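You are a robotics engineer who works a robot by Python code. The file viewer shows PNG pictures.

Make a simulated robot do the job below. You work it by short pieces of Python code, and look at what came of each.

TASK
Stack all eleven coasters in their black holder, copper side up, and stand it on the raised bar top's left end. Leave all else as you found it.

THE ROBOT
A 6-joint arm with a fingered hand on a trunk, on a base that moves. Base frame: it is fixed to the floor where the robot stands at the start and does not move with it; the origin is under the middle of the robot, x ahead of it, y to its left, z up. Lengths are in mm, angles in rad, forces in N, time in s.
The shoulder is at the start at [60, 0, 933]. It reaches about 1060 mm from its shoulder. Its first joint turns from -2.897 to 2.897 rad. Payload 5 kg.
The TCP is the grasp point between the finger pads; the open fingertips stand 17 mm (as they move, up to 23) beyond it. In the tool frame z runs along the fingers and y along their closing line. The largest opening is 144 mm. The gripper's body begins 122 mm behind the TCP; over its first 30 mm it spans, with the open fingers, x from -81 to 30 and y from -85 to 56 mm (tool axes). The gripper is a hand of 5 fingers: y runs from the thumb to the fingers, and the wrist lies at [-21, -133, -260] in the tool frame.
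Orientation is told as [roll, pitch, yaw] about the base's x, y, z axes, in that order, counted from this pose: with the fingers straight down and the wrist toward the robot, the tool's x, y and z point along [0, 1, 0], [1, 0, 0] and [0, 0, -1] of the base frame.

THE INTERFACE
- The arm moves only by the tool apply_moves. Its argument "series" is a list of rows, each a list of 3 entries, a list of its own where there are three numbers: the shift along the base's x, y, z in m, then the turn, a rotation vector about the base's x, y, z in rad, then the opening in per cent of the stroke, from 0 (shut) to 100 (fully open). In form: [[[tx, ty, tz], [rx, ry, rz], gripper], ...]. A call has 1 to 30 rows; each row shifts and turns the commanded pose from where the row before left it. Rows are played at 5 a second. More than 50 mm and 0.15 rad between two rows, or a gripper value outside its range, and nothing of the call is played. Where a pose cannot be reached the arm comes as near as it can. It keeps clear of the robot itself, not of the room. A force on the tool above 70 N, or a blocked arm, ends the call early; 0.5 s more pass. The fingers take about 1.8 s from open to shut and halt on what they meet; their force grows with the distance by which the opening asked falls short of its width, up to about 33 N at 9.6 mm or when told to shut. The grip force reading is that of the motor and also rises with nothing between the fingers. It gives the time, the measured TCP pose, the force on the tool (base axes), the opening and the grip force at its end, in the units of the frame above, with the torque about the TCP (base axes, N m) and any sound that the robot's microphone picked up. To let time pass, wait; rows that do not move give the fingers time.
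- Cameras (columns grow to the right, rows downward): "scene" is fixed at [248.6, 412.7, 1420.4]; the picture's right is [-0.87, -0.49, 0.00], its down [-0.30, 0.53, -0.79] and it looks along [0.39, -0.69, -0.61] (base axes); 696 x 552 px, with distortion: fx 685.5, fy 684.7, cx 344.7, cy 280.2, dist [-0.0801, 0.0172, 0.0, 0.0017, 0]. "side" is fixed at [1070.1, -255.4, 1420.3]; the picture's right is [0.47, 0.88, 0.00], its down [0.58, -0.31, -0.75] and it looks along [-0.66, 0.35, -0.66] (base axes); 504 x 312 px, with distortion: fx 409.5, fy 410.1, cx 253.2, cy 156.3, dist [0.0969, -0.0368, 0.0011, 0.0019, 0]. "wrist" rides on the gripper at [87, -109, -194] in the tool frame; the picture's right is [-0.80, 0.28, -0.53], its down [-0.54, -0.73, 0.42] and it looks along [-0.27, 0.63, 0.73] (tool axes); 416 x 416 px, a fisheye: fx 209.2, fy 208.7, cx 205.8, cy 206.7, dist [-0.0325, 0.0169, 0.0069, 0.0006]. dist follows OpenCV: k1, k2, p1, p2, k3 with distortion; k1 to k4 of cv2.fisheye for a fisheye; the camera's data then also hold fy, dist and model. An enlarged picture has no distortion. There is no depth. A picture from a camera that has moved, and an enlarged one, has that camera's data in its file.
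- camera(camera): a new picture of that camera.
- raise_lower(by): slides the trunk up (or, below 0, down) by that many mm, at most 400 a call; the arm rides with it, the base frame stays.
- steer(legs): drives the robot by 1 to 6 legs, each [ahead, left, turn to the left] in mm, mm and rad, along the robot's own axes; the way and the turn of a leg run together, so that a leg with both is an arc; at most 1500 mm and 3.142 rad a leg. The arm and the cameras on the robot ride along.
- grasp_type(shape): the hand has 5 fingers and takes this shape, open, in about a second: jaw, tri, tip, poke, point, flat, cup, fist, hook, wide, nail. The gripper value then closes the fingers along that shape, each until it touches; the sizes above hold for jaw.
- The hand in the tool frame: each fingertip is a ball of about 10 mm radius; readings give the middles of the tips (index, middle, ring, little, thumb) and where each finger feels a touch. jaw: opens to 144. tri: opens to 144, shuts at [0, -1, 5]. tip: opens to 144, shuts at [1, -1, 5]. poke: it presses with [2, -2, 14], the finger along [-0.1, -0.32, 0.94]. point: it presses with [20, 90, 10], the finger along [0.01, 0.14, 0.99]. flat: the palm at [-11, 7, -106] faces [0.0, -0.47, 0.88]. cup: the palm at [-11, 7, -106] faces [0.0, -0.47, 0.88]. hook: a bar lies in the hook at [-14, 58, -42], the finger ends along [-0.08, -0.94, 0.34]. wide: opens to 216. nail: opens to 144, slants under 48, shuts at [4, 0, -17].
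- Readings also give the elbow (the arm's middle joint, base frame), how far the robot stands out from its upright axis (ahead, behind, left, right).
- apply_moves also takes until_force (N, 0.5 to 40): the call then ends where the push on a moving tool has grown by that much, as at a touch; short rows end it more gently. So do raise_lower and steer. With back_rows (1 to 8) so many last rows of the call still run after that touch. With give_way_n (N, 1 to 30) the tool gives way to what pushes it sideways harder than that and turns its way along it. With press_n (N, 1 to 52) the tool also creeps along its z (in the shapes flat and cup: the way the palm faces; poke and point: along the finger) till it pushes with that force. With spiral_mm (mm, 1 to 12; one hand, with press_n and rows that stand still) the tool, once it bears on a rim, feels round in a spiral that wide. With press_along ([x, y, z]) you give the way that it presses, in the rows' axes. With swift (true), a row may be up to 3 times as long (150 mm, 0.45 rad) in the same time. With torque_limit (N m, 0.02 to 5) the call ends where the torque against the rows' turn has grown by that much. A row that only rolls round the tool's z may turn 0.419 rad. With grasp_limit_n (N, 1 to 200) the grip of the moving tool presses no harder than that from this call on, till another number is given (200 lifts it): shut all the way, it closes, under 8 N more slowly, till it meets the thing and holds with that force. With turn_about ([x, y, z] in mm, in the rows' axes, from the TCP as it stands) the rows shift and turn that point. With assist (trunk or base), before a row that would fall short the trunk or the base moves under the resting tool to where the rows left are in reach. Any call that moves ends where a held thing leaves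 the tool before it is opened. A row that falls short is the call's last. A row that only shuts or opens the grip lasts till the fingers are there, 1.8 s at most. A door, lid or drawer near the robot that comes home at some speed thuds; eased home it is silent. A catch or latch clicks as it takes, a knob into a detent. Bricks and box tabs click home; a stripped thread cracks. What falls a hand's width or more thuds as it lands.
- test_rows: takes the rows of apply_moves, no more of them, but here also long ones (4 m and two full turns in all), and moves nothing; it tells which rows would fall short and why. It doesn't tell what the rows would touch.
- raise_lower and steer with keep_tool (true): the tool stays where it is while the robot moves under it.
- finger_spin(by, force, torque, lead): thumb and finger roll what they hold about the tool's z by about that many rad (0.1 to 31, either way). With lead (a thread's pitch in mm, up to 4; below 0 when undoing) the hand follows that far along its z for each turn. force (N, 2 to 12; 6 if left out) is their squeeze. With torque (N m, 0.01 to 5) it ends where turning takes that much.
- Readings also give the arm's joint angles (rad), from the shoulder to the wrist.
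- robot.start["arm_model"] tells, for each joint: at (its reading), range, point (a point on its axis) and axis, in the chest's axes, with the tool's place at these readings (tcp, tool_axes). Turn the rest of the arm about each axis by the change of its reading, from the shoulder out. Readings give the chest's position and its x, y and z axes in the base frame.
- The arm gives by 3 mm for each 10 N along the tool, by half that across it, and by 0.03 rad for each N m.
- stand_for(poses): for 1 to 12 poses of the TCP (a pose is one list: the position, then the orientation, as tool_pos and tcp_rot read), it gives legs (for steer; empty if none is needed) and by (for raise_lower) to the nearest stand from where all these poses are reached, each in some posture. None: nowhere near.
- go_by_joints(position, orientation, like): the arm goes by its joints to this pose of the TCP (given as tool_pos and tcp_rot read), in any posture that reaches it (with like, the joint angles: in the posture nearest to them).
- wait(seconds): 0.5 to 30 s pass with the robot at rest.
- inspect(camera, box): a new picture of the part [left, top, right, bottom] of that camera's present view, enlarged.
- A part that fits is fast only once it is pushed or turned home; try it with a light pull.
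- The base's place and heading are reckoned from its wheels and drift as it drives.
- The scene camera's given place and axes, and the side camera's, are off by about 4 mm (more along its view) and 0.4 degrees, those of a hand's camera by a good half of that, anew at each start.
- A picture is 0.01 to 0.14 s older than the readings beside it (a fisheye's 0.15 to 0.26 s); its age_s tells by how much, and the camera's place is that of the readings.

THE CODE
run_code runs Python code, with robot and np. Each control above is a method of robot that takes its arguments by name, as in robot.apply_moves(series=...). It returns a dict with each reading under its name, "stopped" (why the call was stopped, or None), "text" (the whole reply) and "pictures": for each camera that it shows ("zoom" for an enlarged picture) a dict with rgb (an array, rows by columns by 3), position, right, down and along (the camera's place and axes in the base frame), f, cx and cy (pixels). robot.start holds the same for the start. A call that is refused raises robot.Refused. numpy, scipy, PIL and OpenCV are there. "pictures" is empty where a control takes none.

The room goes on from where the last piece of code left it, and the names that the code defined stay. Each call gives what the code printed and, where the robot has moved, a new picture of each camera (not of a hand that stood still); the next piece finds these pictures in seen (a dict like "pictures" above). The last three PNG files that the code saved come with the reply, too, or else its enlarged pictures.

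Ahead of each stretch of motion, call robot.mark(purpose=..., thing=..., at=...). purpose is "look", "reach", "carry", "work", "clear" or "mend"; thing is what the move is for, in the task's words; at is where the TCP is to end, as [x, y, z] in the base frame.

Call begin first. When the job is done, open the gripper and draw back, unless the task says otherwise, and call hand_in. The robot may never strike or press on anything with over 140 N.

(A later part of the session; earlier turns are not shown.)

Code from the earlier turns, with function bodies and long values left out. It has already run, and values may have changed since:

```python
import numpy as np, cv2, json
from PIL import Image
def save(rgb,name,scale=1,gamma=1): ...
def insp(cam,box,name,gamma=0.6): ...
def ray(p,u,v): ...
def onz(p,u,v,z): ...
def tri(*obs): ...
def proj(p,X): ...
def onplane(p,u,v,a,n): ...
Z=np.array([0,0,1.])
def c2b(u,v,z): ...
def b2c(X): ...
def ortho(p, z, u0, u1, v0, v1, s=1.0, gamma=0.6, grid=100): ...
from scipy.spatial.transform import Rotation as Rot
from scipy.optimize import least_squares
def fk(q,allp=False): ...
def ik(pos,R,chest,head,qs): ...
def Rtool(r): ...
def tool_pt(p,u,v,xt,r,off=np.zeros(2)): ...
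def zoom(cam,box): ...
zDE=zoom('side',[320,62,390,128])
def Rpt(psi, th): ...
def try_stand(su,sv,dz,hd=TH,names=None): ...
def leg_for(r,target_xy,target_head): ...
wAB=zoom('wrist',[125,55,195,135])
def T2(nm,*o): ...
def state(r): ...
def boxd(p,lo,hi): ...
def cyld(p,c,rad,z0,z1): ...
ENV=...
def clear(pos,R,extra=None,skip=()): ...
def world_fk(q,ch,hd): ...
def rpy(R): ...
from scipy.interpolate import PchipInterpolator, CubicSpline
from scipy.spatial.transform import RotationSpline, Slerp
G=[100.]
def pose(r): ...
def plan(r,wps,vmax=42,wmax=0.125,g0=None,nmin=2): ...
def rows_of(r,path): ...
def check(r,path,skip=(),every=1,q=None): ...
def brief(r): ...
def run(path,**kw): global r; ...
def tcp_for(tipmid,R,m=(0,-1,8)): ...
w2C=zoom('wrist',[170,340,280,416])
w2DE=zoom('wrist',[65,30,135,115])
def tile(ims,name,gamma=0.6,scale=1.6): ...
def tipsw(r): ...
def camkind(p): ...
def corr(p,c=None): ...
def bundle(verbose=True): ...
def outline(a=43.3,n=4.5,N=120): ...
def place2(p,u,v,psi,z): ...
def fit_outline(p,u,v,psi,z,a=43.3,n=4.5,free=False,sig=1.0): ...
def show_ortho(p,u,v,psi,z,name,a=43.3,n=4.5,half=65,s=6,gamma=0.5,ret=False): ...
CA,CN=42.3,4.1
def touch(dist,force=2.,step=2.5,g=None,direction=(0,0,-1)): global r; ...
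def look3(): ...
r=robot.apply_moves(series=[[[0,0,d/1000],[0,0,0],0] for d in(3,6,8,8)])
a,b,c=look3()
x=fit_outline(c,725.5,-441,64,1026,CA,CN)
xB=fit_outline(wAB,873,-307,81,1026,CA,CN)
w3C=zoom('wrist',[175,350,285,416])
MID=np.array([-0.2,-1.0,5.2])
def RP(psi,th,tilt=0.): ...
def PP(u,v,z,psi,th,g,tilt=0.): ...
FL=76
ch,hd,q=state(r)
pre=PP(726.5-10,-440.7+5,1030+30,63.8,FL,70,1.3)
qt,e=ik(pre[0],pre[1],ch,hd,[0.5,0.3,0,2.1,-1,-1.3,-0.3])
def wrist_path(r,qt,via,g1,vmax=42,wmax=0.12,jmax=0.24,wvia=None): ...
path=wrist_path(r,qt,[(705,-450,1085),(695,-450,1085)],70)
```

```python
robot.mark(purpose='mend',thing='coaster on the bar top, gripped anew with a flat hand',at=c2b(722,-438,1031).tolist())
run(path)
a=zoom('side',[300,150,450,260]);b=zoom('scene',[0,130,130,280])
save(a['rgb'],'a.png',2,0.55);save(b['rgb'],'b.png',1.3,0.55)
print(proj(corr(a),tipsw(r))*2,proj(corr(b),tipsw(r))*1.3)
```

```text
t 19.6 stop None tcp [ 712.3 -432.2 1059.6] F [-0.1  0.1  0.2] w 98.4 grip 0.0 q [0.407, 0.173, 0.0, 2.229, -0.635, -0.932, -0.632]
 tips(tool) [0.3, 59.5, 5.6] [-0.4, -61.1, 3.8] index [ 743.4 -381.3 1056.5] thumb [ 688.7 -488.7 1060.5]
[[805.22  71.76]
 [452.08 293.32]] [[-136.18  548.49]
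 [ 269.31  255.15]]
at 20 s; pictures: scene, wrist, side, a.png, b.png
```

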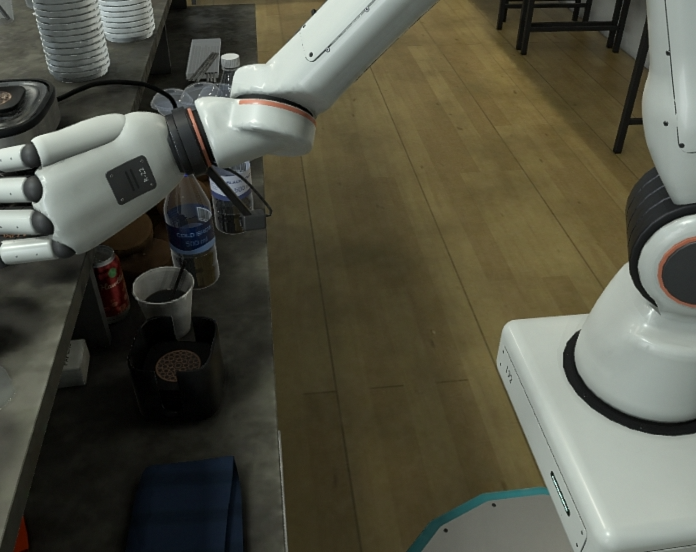

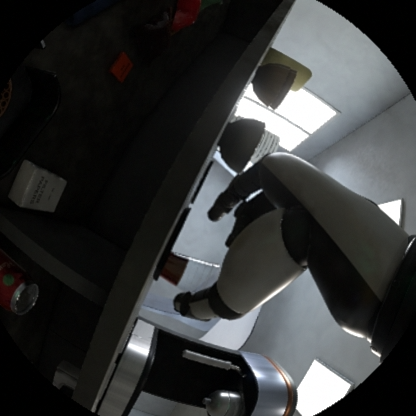

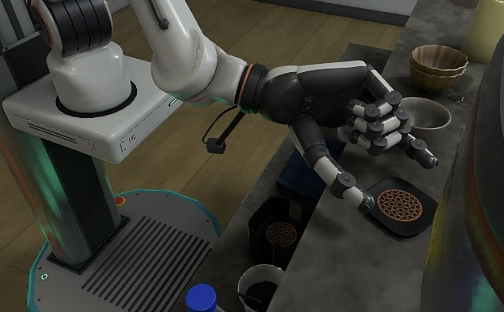

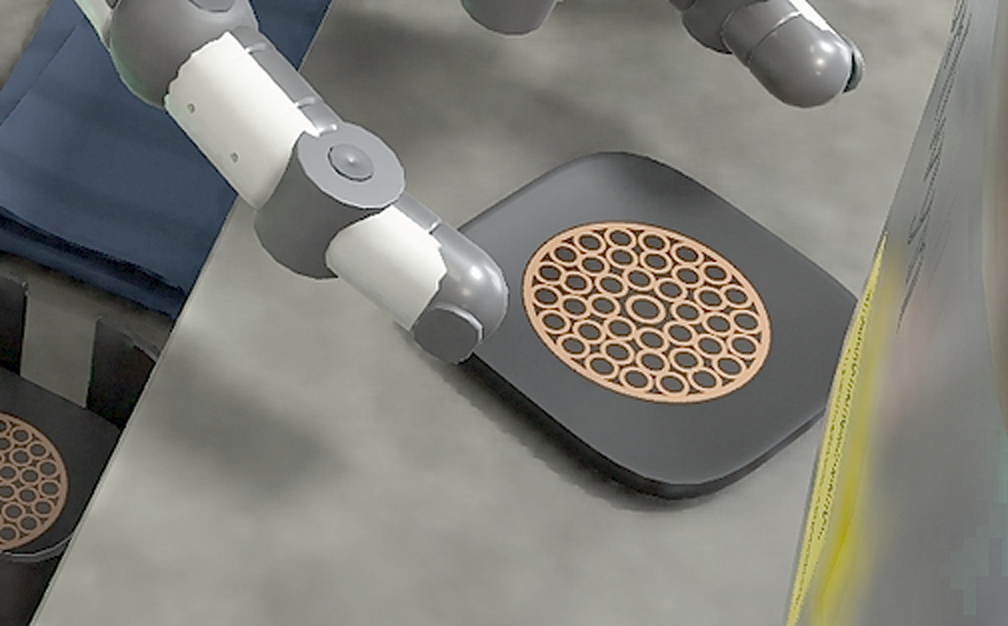

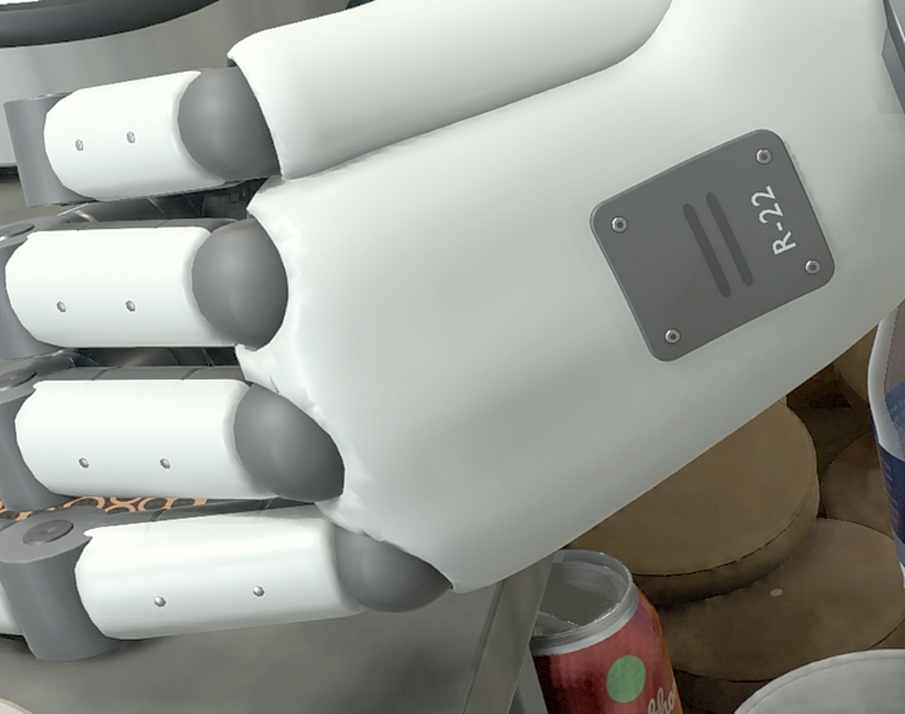

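```python
def still(n,g): return [[[0,0,0],[0,0,0],g]]*n
run(plan(r,[PP(726.5,-440.7,1033,63.8,FL,66,1.0)]))
r=robot.apply_moves(series=still(3,66),press_n=4,press_along=[0,0,-1]);brief(r)
```

```text
t 20.4 stop None tcp [ 723.5 -438.  1035.4] F [ 1.2 -0.2  0.1] w 93.2 grip 0.0 q [0.41, 0.257, 0.0, 2.206, -0.572, -0.988, -0.682]
 tips(tool) [-0.8, 56.6, 6.2] [-0.2, -58.2, 3.5] index [ 754.1 -389.9 1033.6] thumb [ 700.9 -491.7 1035.9]
t 21.3 stop None tcp [ 721.8 -439.1 1030.9] F [-0.  -0.4  1.1] w 94.1 grip 0.0 q [0.41, 0.265, 0.0, 2.208, -0.564, -0.998, -0.688]
 tips(tool) [-0.8, 56.6, 6.2] [0.3, -58.7, 3.6] index [ 752.4 -391.1 1029.1] thumb [ 699.  -493.3 1030.9]
 > mean force: [0.25, -0.17, -0.36]
 > touch: [[8.2, 56.6, 8.6], -, -, -, -]
at 21 s; pictures: scene, wrist, side
```

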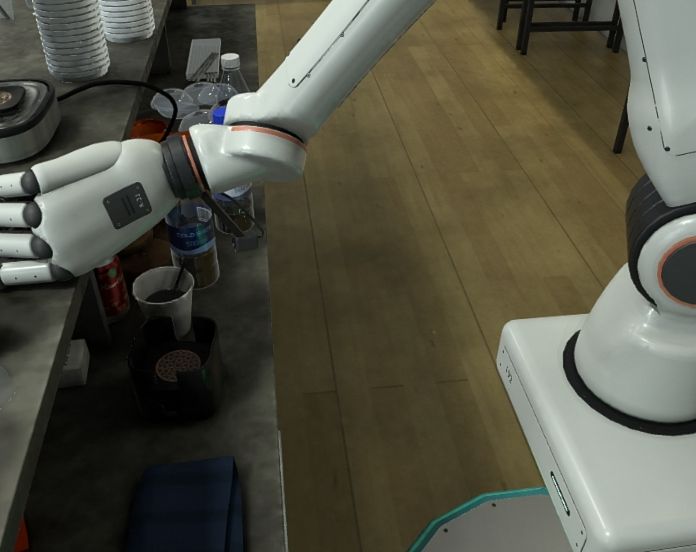

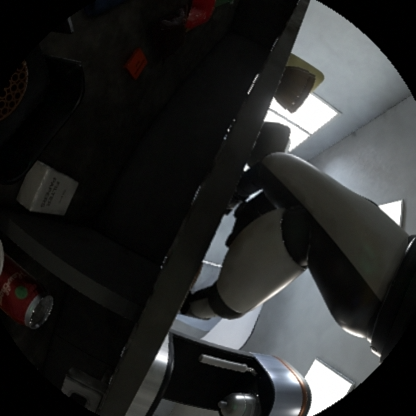

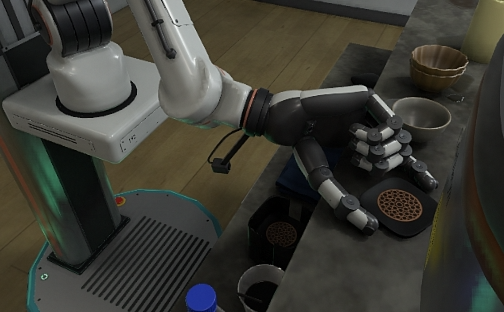

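```python
r=robot.apply_moves(series=still(2,66)+still(6,0),press_n=4,press_along=[0,0,-1],grasp_limit_n=8);G[0]=0;brief(r)
a=zoom('side',[340,165,450,250]);save(a['rgb'],'a.png',2,0.55)
```

```text
t 23.6 stop None tcp [ 723.4 -438.5 1029.7] F [0.6 0.7 4.2] w 76.6 grip 8.3 q [0.412, 0.271, 0.0, 2.208, -0.559, -1.009, -0.691]
 tips(tool) [-1.9, 50.1, 5.8] [-1.5, -49.1, 3.7] index [ 750.8 -396.1 1029.4] thumb [ 705.4 -484.3 1031.1]
 > mean force: [-0.17, 0.39, 3.42]
 > touch: [[2.5, 43.7, 6.1], -, -, -, [2.7, -40.1, 5.1]]
at 24 s; pictures: scene, wrist, side, a.png
```

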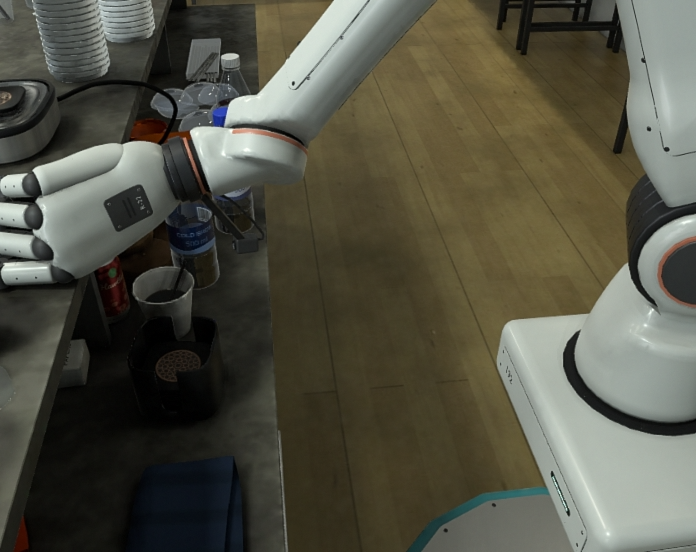

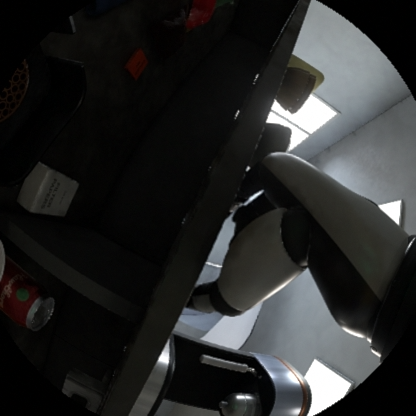

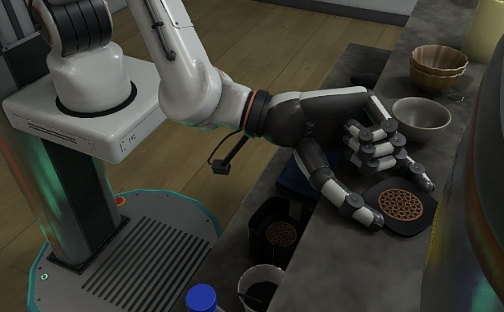

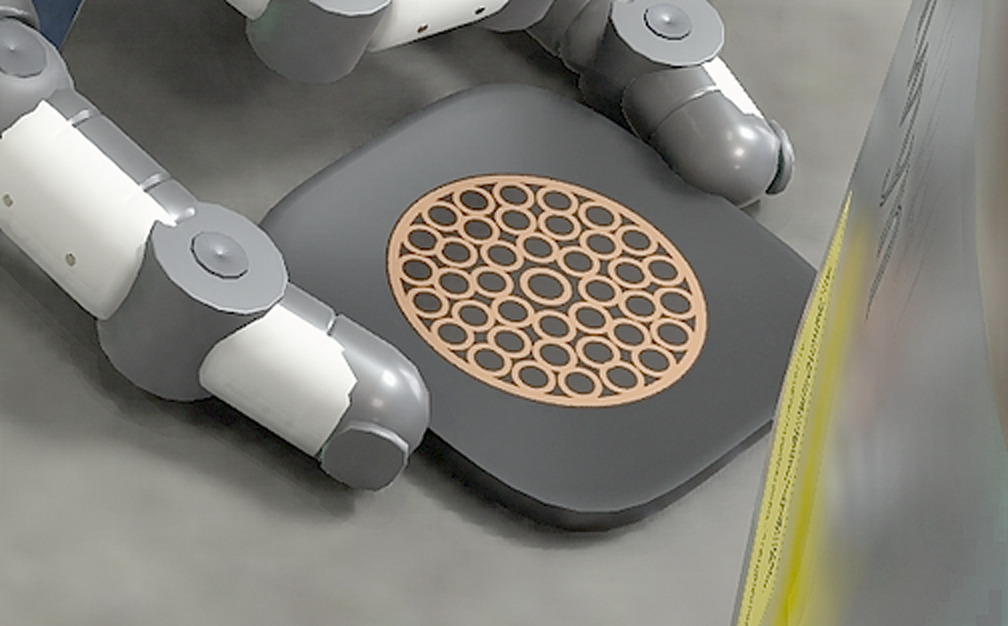

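```python
robot.mark(purpose='carry',thing='coaster to the black holder',at=c2b(558,-415,890).tolist())
r=robot.apply_moves(series=[[[0,0,d/1000],[0,0,0],0] for d in(3,6,8,8)]);brief(r)
a=zoom('side',[340,150,450,250]);save(a['rgb'],'a.png',2,0.55)
c=zoom('wrist',[140,180,260,330]);save(c['rgb'],'c.png',2,0.55)
```

```text
t 25.1 stop stopped in row 4: the held thing left the tool; the commanded pose is now the measured one tcp [ 722.8 -438.4 1048.9] F [ 0.6 -0.1 -0.1] w 45.6 grip 0.0 q [0.412, 0.229, 0.0, 2.203, -0.604, -0.969, -0.653]
 tips(tool) [0.5, 34.1, 6.5] [-0.4, -34.0, 4.3] index [ 743.3 -410.5 1046.3] thumb [ 711.7 -470.8 1048.8]
 > stopped in row 4: the held thing left the tool; the commanded pose is now the measured one
at 26 s; pictures: scene, wrist, side, a.png, c.png
```

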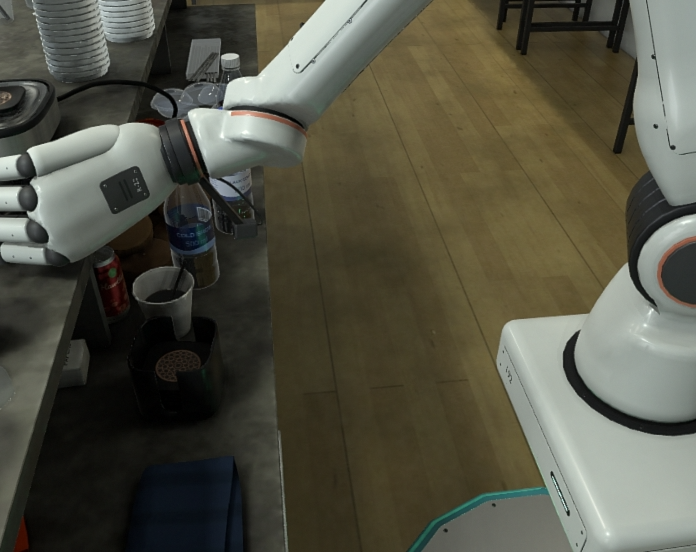

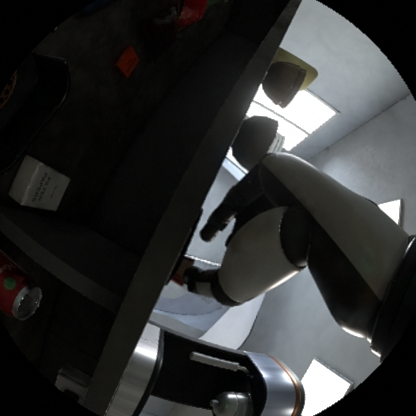

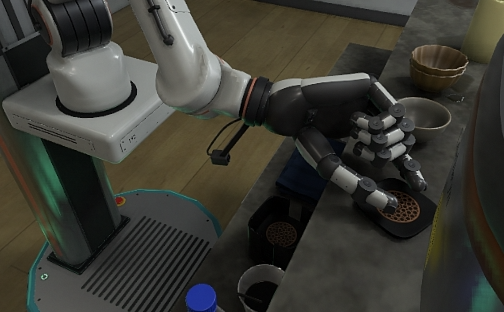

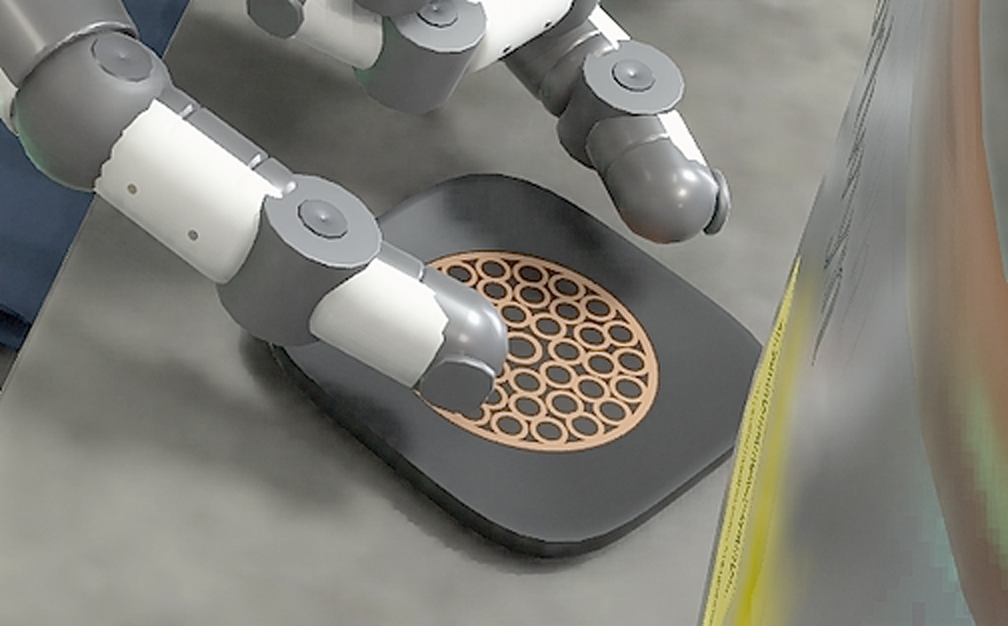

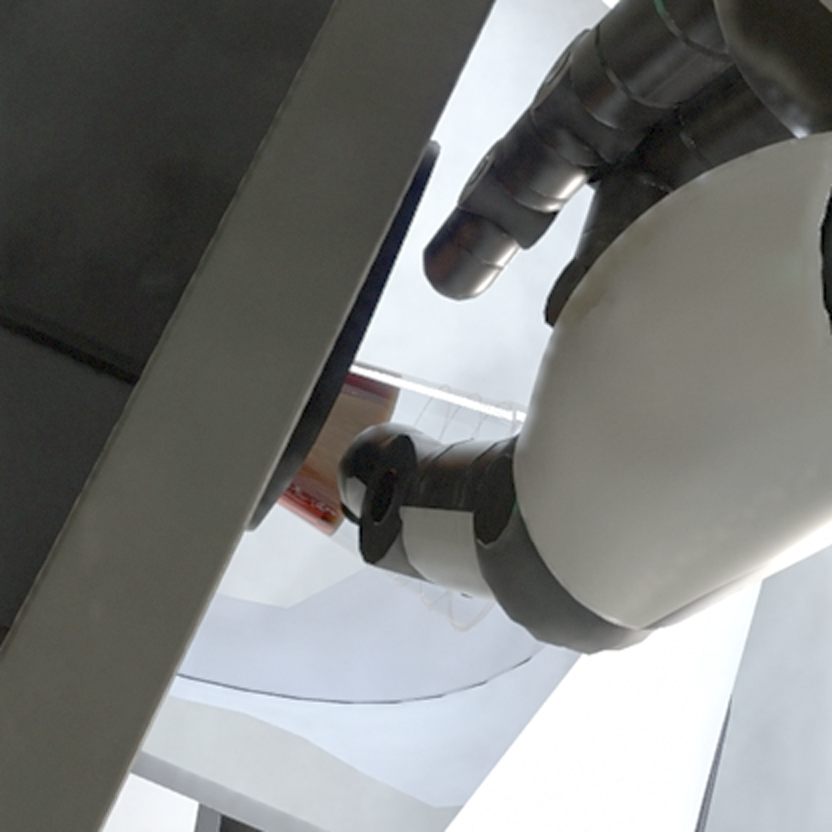

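```python
de=zoom('side',[300,130,450,290]);se=zoom('scene',[20,200,140,460])
print('A',b2c(onz(corr(a),521/2,348/2,1026.4)))
xA=fit_outline(a,726,-441,63.8,1026,CA,CN);print(xA)
Image.fromarray(np.hstack([ortho(corr(p),1020,600,790,-520,-380,4,0.55,grid=10) for p in(de,se)])).save('a.png')
show_ortho(a,*xA,1026,'b.png',CA,CN)
we=zoom('wrist',[120,150,240,270]);save(we['rgb'],'c.png',2,0.5)
```

```text
A [ 723.97 -443.9  1026.4 ]
[ 724.55 -442.47   63.38]
at 26 s; pictures: a.png, b.png, c.png
```

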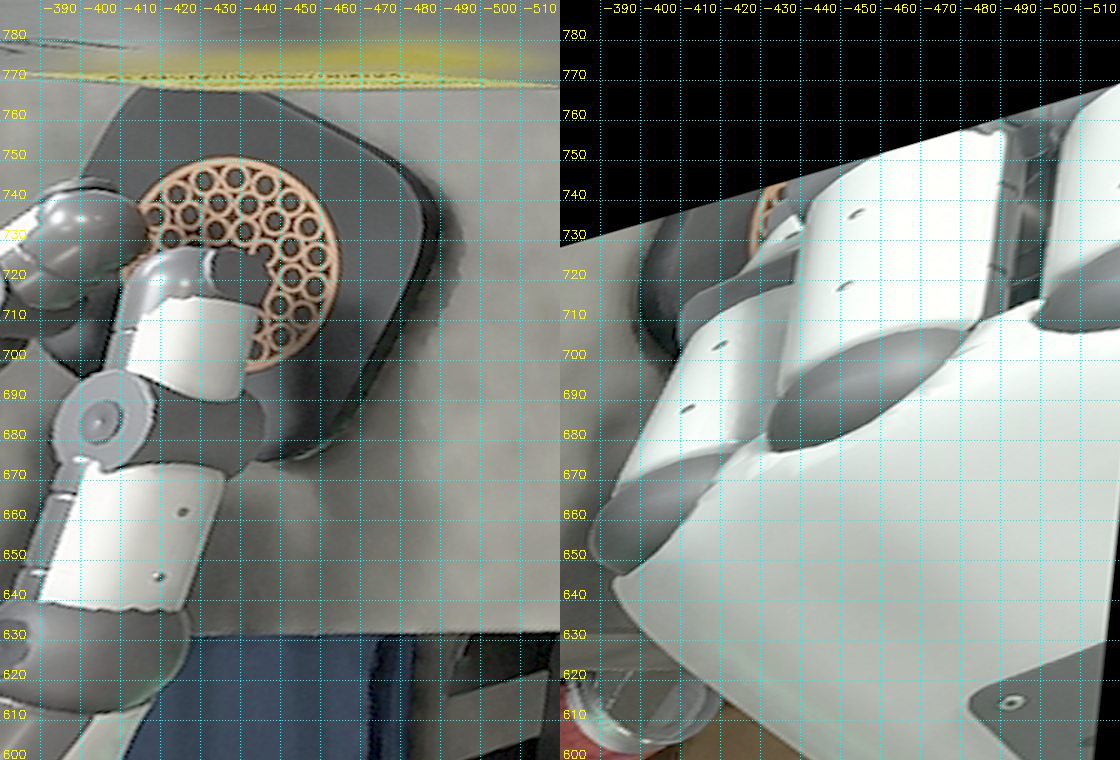

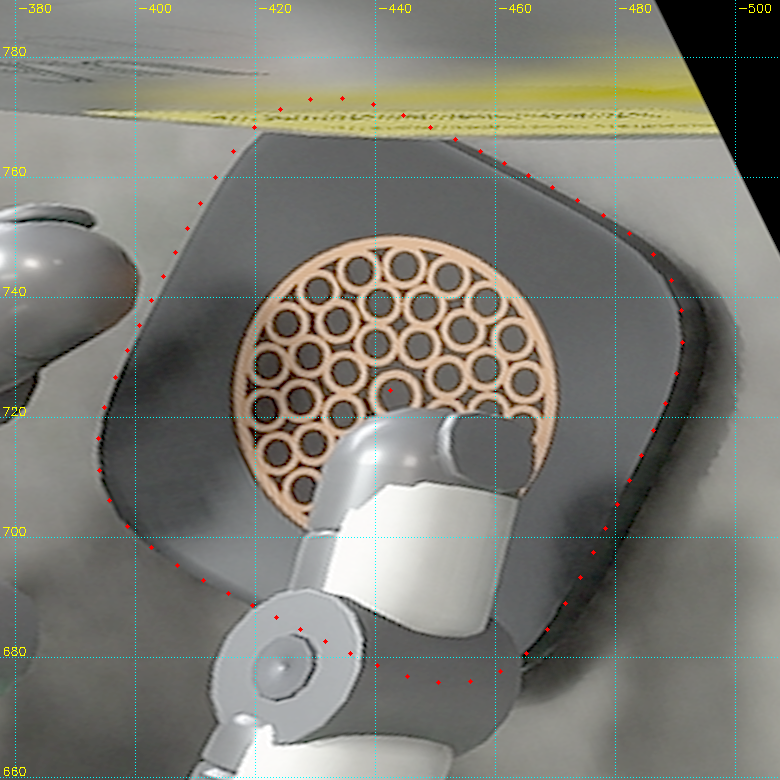

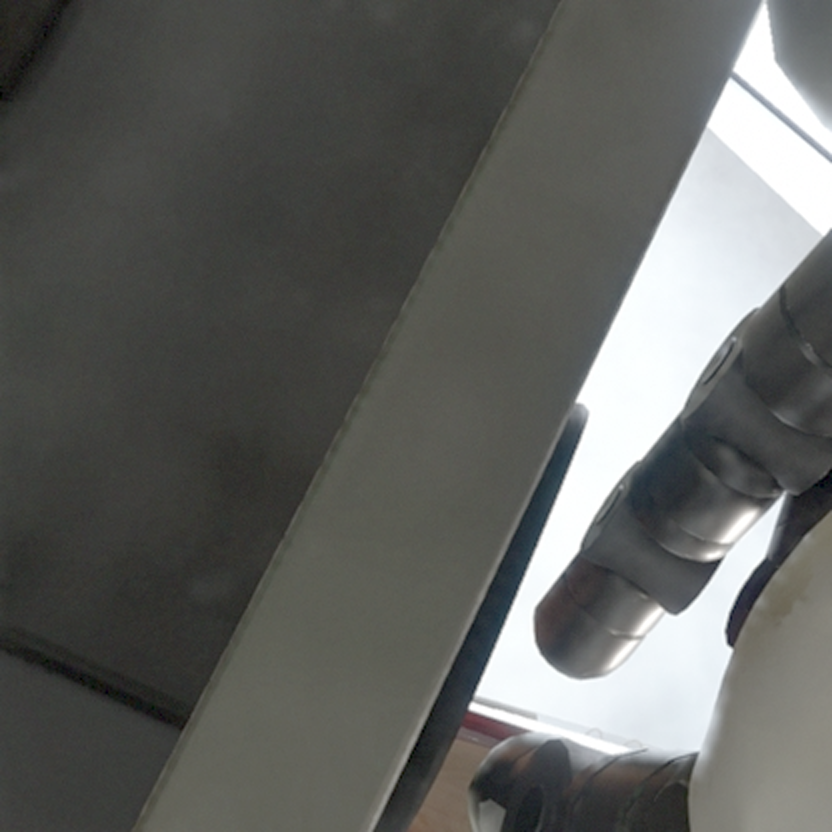

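```python
def edge_u(v): return 631.3-(v+440)*0.007
def midc(r): 
    p,R=pose(r);return b2c(p+R@MID)
robot.mark(purpose='mend',thing='coaster on the bar top, slid to the edge',at=c2b(635,-440,1031).tolist())
path=plan(r,[PP(724.5,-443.3,1047,63.5,FL,64,1.0),PP(724.5,-443.3,1031.5,63.5,FL,64,1.0)])
path=[(path[0][0],path[0][1],50),(path[0][0],path[0][1],64)]+[(p_,R_,64) for p_,R_,g in path]
run(path)
r=robot.apply_moves(series=still(1,64)+still(5,0),press_n=3,press_along=[0,0,-1],grasp_limit_n=4);G[0]=0;brief(r);print(midc(r))
```

```text
t 28.6 stop None tcp [ 719.6 -439.8 1031.5] F [0.9 0.5 0.3] w 90.4 grip 0.1 q [0.412, 0.255, 0.0, 2.213, -0.569, -0.984, -0.684]
 tips(tool) [0.4, 55.4, 5.7] [-0.1, -57.4, 4.8] index [ 749.2 -392.7 1028.6] thumb [ 698.  -493.2 1031.6]
t 31.1 stop None tcp [ 719.8 -439.1 1029.9] F [-1.   0.1  2.4] w 77.1 grip 3.4 q [0.41, 0.258, 0.0, 2.215, -0.562, -0.99, -0.689]
 tips(tool) [-0.1, 47.5, 5.8] [0.0, -50.6, 4.0] index [ 746.1 -399.2 1027.6] thumb [ 700.6 -486.1 1029.9]
 > mean force: [0.11, 0.08, 1.93]
 > touch: [[3.2, 42.4, 5.6], -, -, -, [3.3, -42.7, 6.4]]
[ 723.92 -442.29 1028.85]
at 31 s; pictures: scene, wrist, side
```

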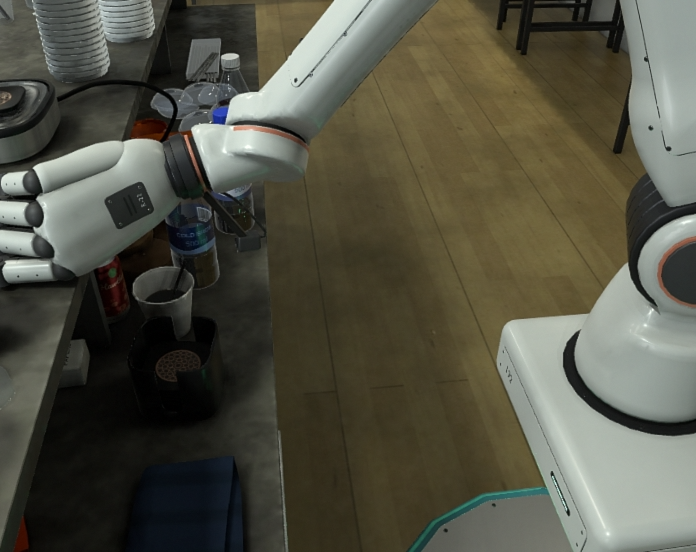

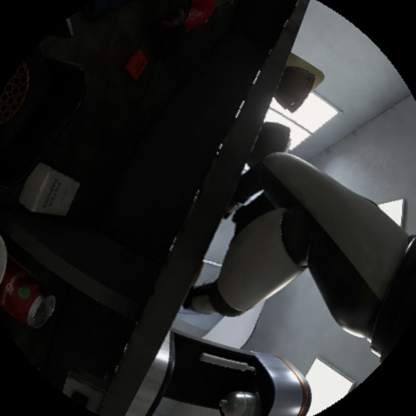

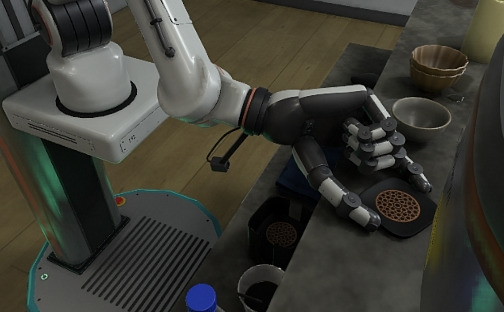

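```python
path=plan(r,[PP(640,-440,1029,90.4,FL,0,1.0)],vmax=14,wmax=0.08)
check(r,path,every=3,skip=('bar',))
run(path,press_n=2.5,press_along=[0,0,-1]);print(midc(r))
a=zoom('side',[250,130,380,240]);save(a['rgb'],'a.png',2,0.55)
c=zoom('wrist',[150,180,270,330]);save(c['rgb'],'c.png',2,0.55)
xA=fit_outline(a,640,-440,90.4,1026,CA,CN);print(xA);show_ortho(a,*xA,1026,'b.png',CA,CN)
```

```text
0 [ 713. -439. 1030.] [ 0.44  0.26  2.22 -0.63 -1.03 -0.64] 0.0 [('bowl', (36, 3)), ('mbase', (96, 1)), ('holder', (102, 25))]
3 [ 675. -439. 1030.] [ 0.6   0.27  2.21 -0.91 -1.27 -0.43] 0.0 [('bowl', (46, 0)), ('mbase', (103, 1)), ('holder', (123, 25))]
6 [ 639. -439. 1030.] [ 0.72  0.31  2.15 -1.09 -1.51 -0.29] 0.0 [('bowl', (65, 0)), ('b1', (109, 5)), ('mbase', (116, 1))]
7 [ 635. -439. 1030.] [ 0.73  0.31  2.14 -1.11 -1.54 -0.28] 0.0 [('bowl', (69, 0)), ('b1', (107, 6)), ('mbase', (118, 1))]
t 33.1 stop None tcp [ 634.1 -439.9 1030.9] F [ 0.4 -0.   1.8] w 77.0 grip 4.0 q [0.73, 0.314, 0.0, 2.138, -1.105, -1.548, -0.274]
 tips(tool) [-0.1, 47.5, 5.8] [-0.5, -51.2, 3.7] index [ 639.4 -392.4 1029. ] thumb [ 638.1 -491.1 1031.1]
 > touch: [[3.2, 40.9, 6.4], -, -, -, [3.8, -41.9, 5.9]]
[ 639.19 -440.9  1029.87]
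[ 639.75 -439.77   89.01]
at 33 s; pictures: scene, wrist, side, a.png, c.png, b.png
```

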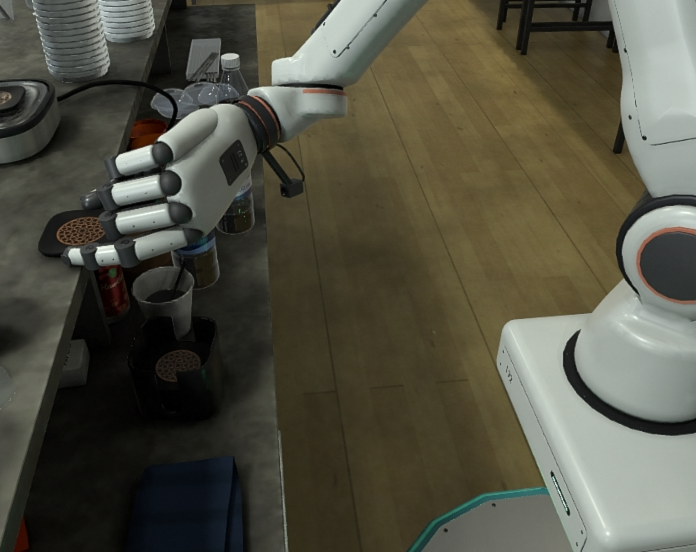

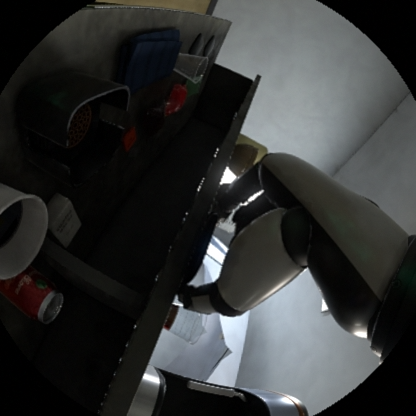

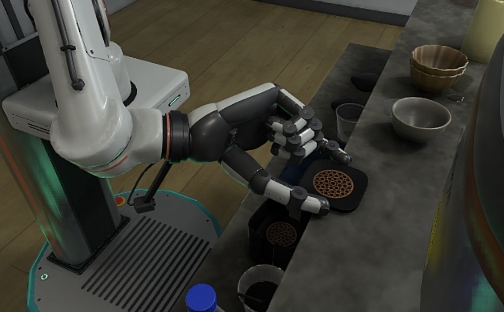

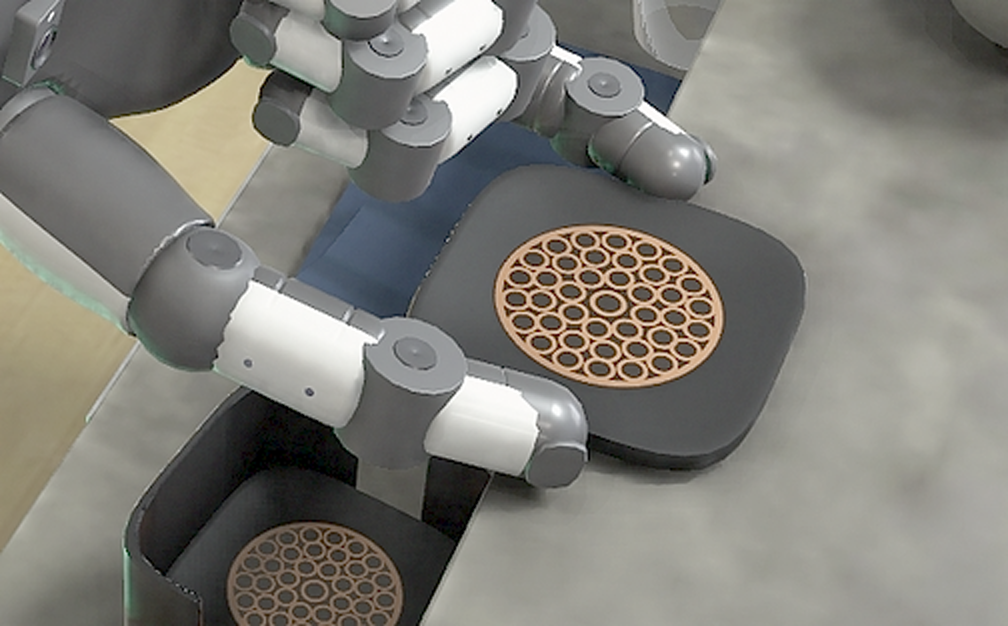

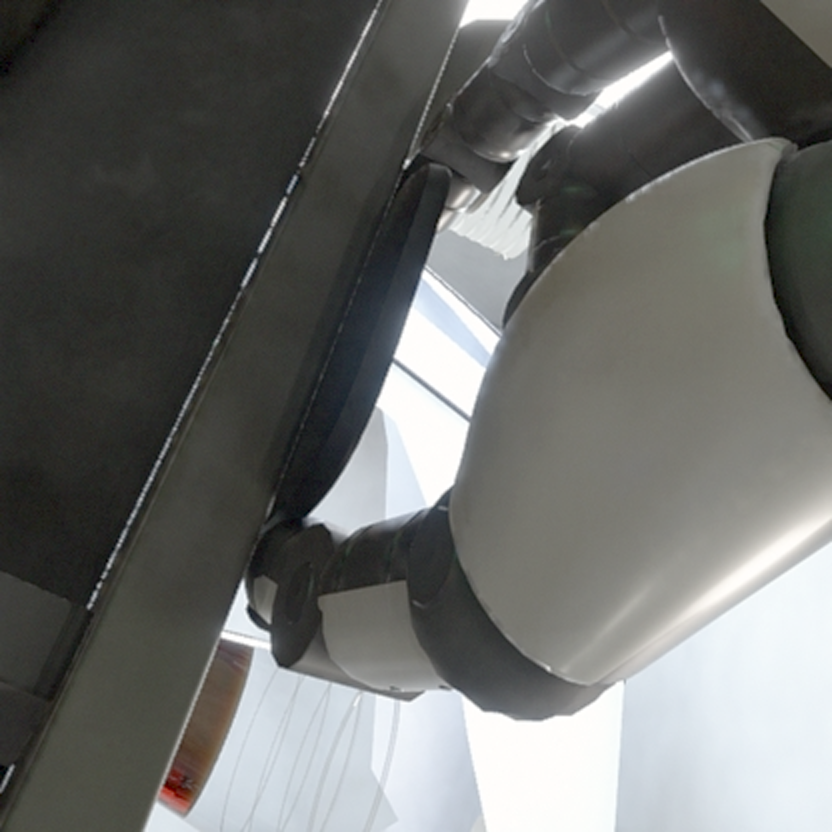

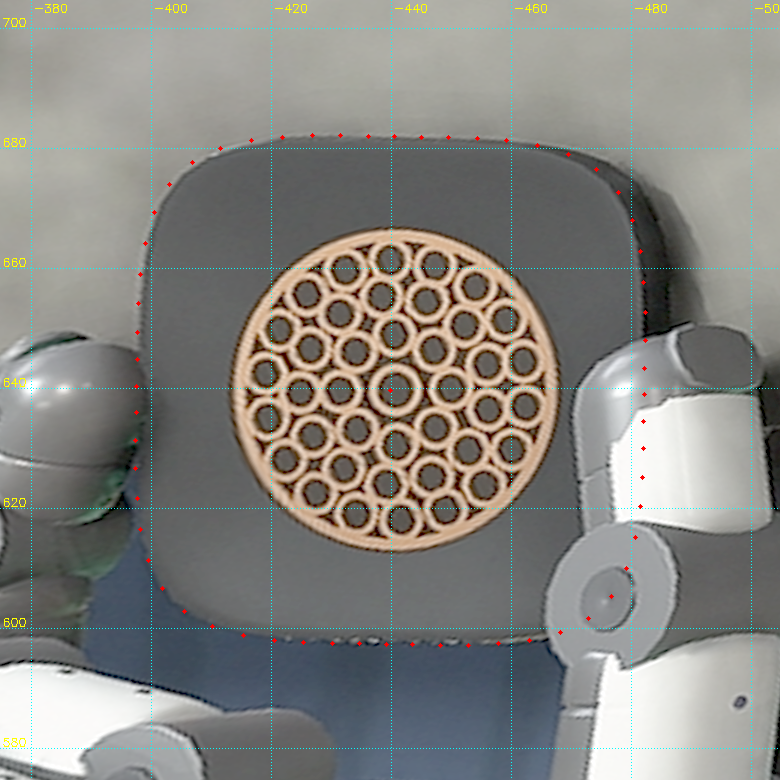

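```python
p,R=pose(r)
path=[(p+[0,0,0.5],R,62),(p+[0,0,1],R,62)]
r=run(path)
path=[PP(630,-440.3,1031,89.5,FL,62,0.7),PP(621,-440.3,1028.5,89.5,FL,62,0.2),PP(618,-440.3,1024,89.5,FL,62,0),PP(618,-440.3,1022.6,89.5,FL,62,0)]
run(path);print(midc(r))
c=zoom('wrist',[150,180,270,330]);save(c['rgb'],'c.png',2,0.5)
b=zoom('scene',[30,190,140,285]);save(b['rgb'],'b.png',1.3,0.55)
```

```text
t 34.8 stop None tcp [ 633.8 -440.1 1031. ] F [0.8 0.7 1.1] w 90.7 grip 0.0 q [0.73, 0.312, 0.0, 2.138, -1.105, -1.548, -0.271]
 tips(tool) [0.2, 56.4, 6.2] [-0.1, -55.9, 4.4] index [ 639.5 -383.7 1028.6] thumb [ 638.4 -496.  1030.7]
 > touch: [[9.6, 56.3, 7.5], -, -, -, -]
t 35.9 stop None tcp [ 613.7 -440.1 1023.8] F [-0.3  0.3 -0.7] w 88.9 grip 0.0 q [0.759, 0.29, 0.0, 2.197, -1.103, -1.566, -0.293]
 tips(tool) [0.5, 54.4, 5.9] [-0.1, -55.9, 4.4] index [ 619.6 -385.8 1021.6] thumb [ 617.8 -496.1 1023.1]
[ 618.81 -441.16 1022.72]
at 36 s; pictures: scene, wrist, side, c.png, b.png
```

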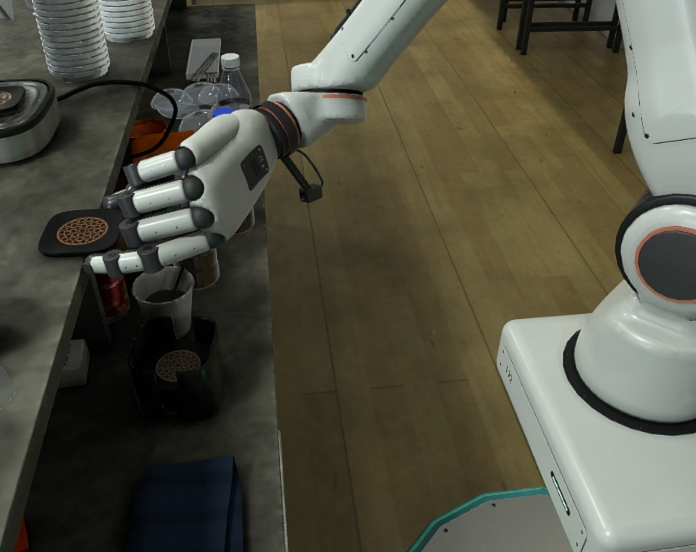

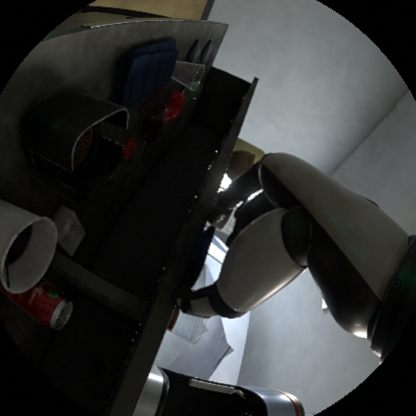

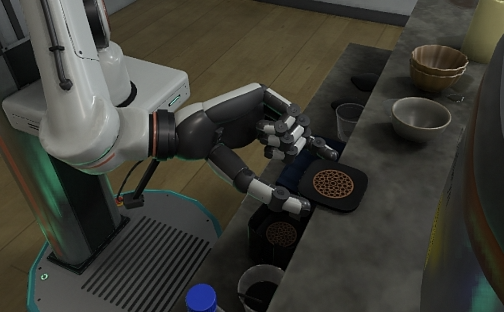

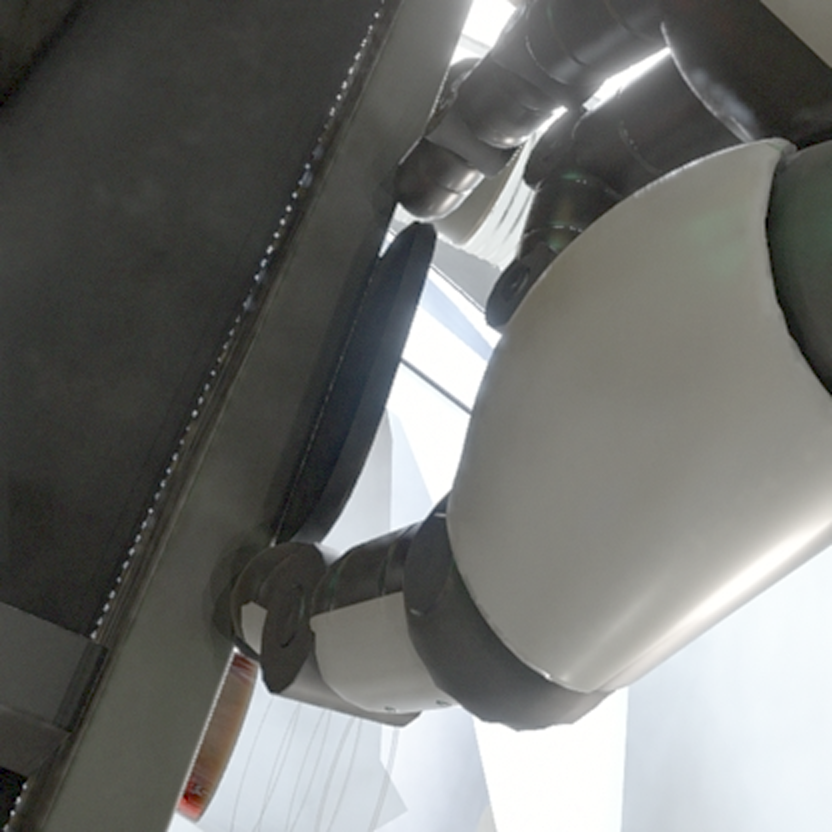

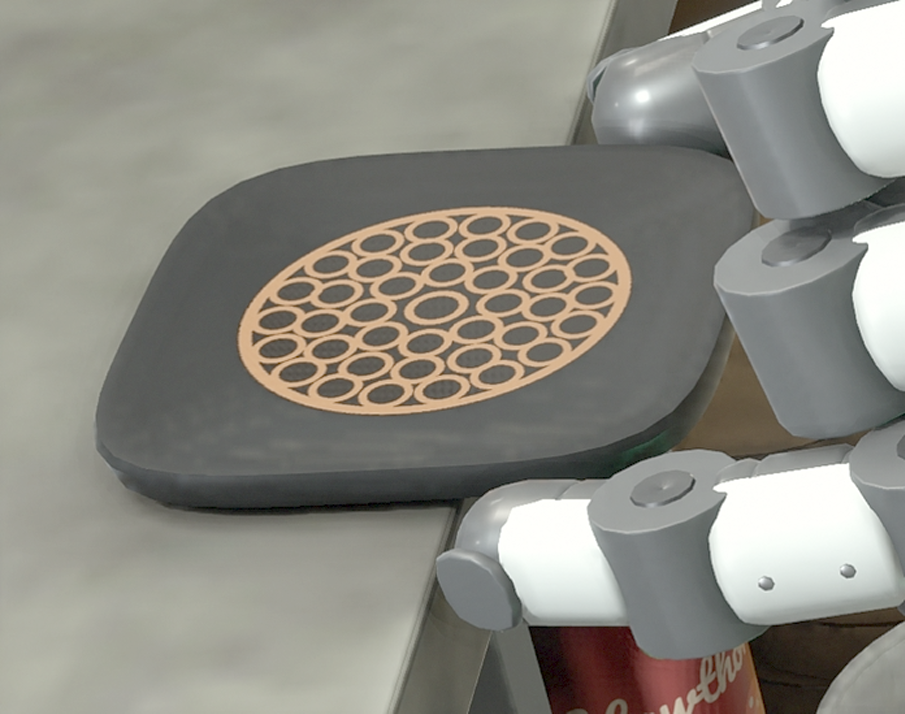

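```python
r=robot.apply_moves(series=still(3,0),grasp_limit_n=9);G[0]=0;brief(r)
robot.mark(purpose='carry',thing='coaster to the black holder',at=c2b(540,-413,895).tolist())
r=robot.apply_moves(series=[[[0,0,d/1000],[0,0,0],0] for d in(2,5,5)]);brief(r);print(midc(r))
c=zoom('wrist',[150,180,270,330]);save(c['rgb'],'c.png',2,0.5)
b=zoom('scene',[25,180,135,275]);save(b['rgb'],'b.png',1.3,0.55)
a=zoom('side',[270,135,380,225]);save(a['rgb'],'a.png',2,0.55)
```

```text
t 37.6 stop None tcp [ 613.7 -440.1 1023.9] F [0.3 0.4 0.6] w 75.6 grip 8.7 q [0.759, 0.29, 0.0, 2.197, -1.105, -1.566, -0.291]
 tips(tool) [-0.3, 47.1, 6.0] [-0.3, -50.0, 3.3] index [ 619.8 -393.1 1022.5] thumb [ 616.8 -490.2 1023.6]
 > mean force: [-0.03, -0.27, 0.22]
 > touch: [[-0.4, 39.9, 6.1], -, -, -, [0.4, -41.9, 5.2]]
t 39.2 stop stopped in row 3: the held thing left the tool; the commanded pose is now the measured one tcp [ 614.6 -439.1 1036.5] F [-1.1  0.2 -0.2] w 48.0 grip 0.1 q [0.759, 0.262, 0.0, 2.194, -1.112, -1.564, -0.26]
 tips(tool) [-0.3, 32.3, 4.7] [0.4, -34.3, 4.5] index [ 619.4 -406.9 1035.5] thumb [ 618.7 -473.5 1035.2]
 > stopped in row 3: the held thing left the tool; the commanded pose is now the measured one
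[ 619.66 -440.17 1035.42]
at 41 s; pictures: scene, wrist, side, c.png, b.png, a.png
```

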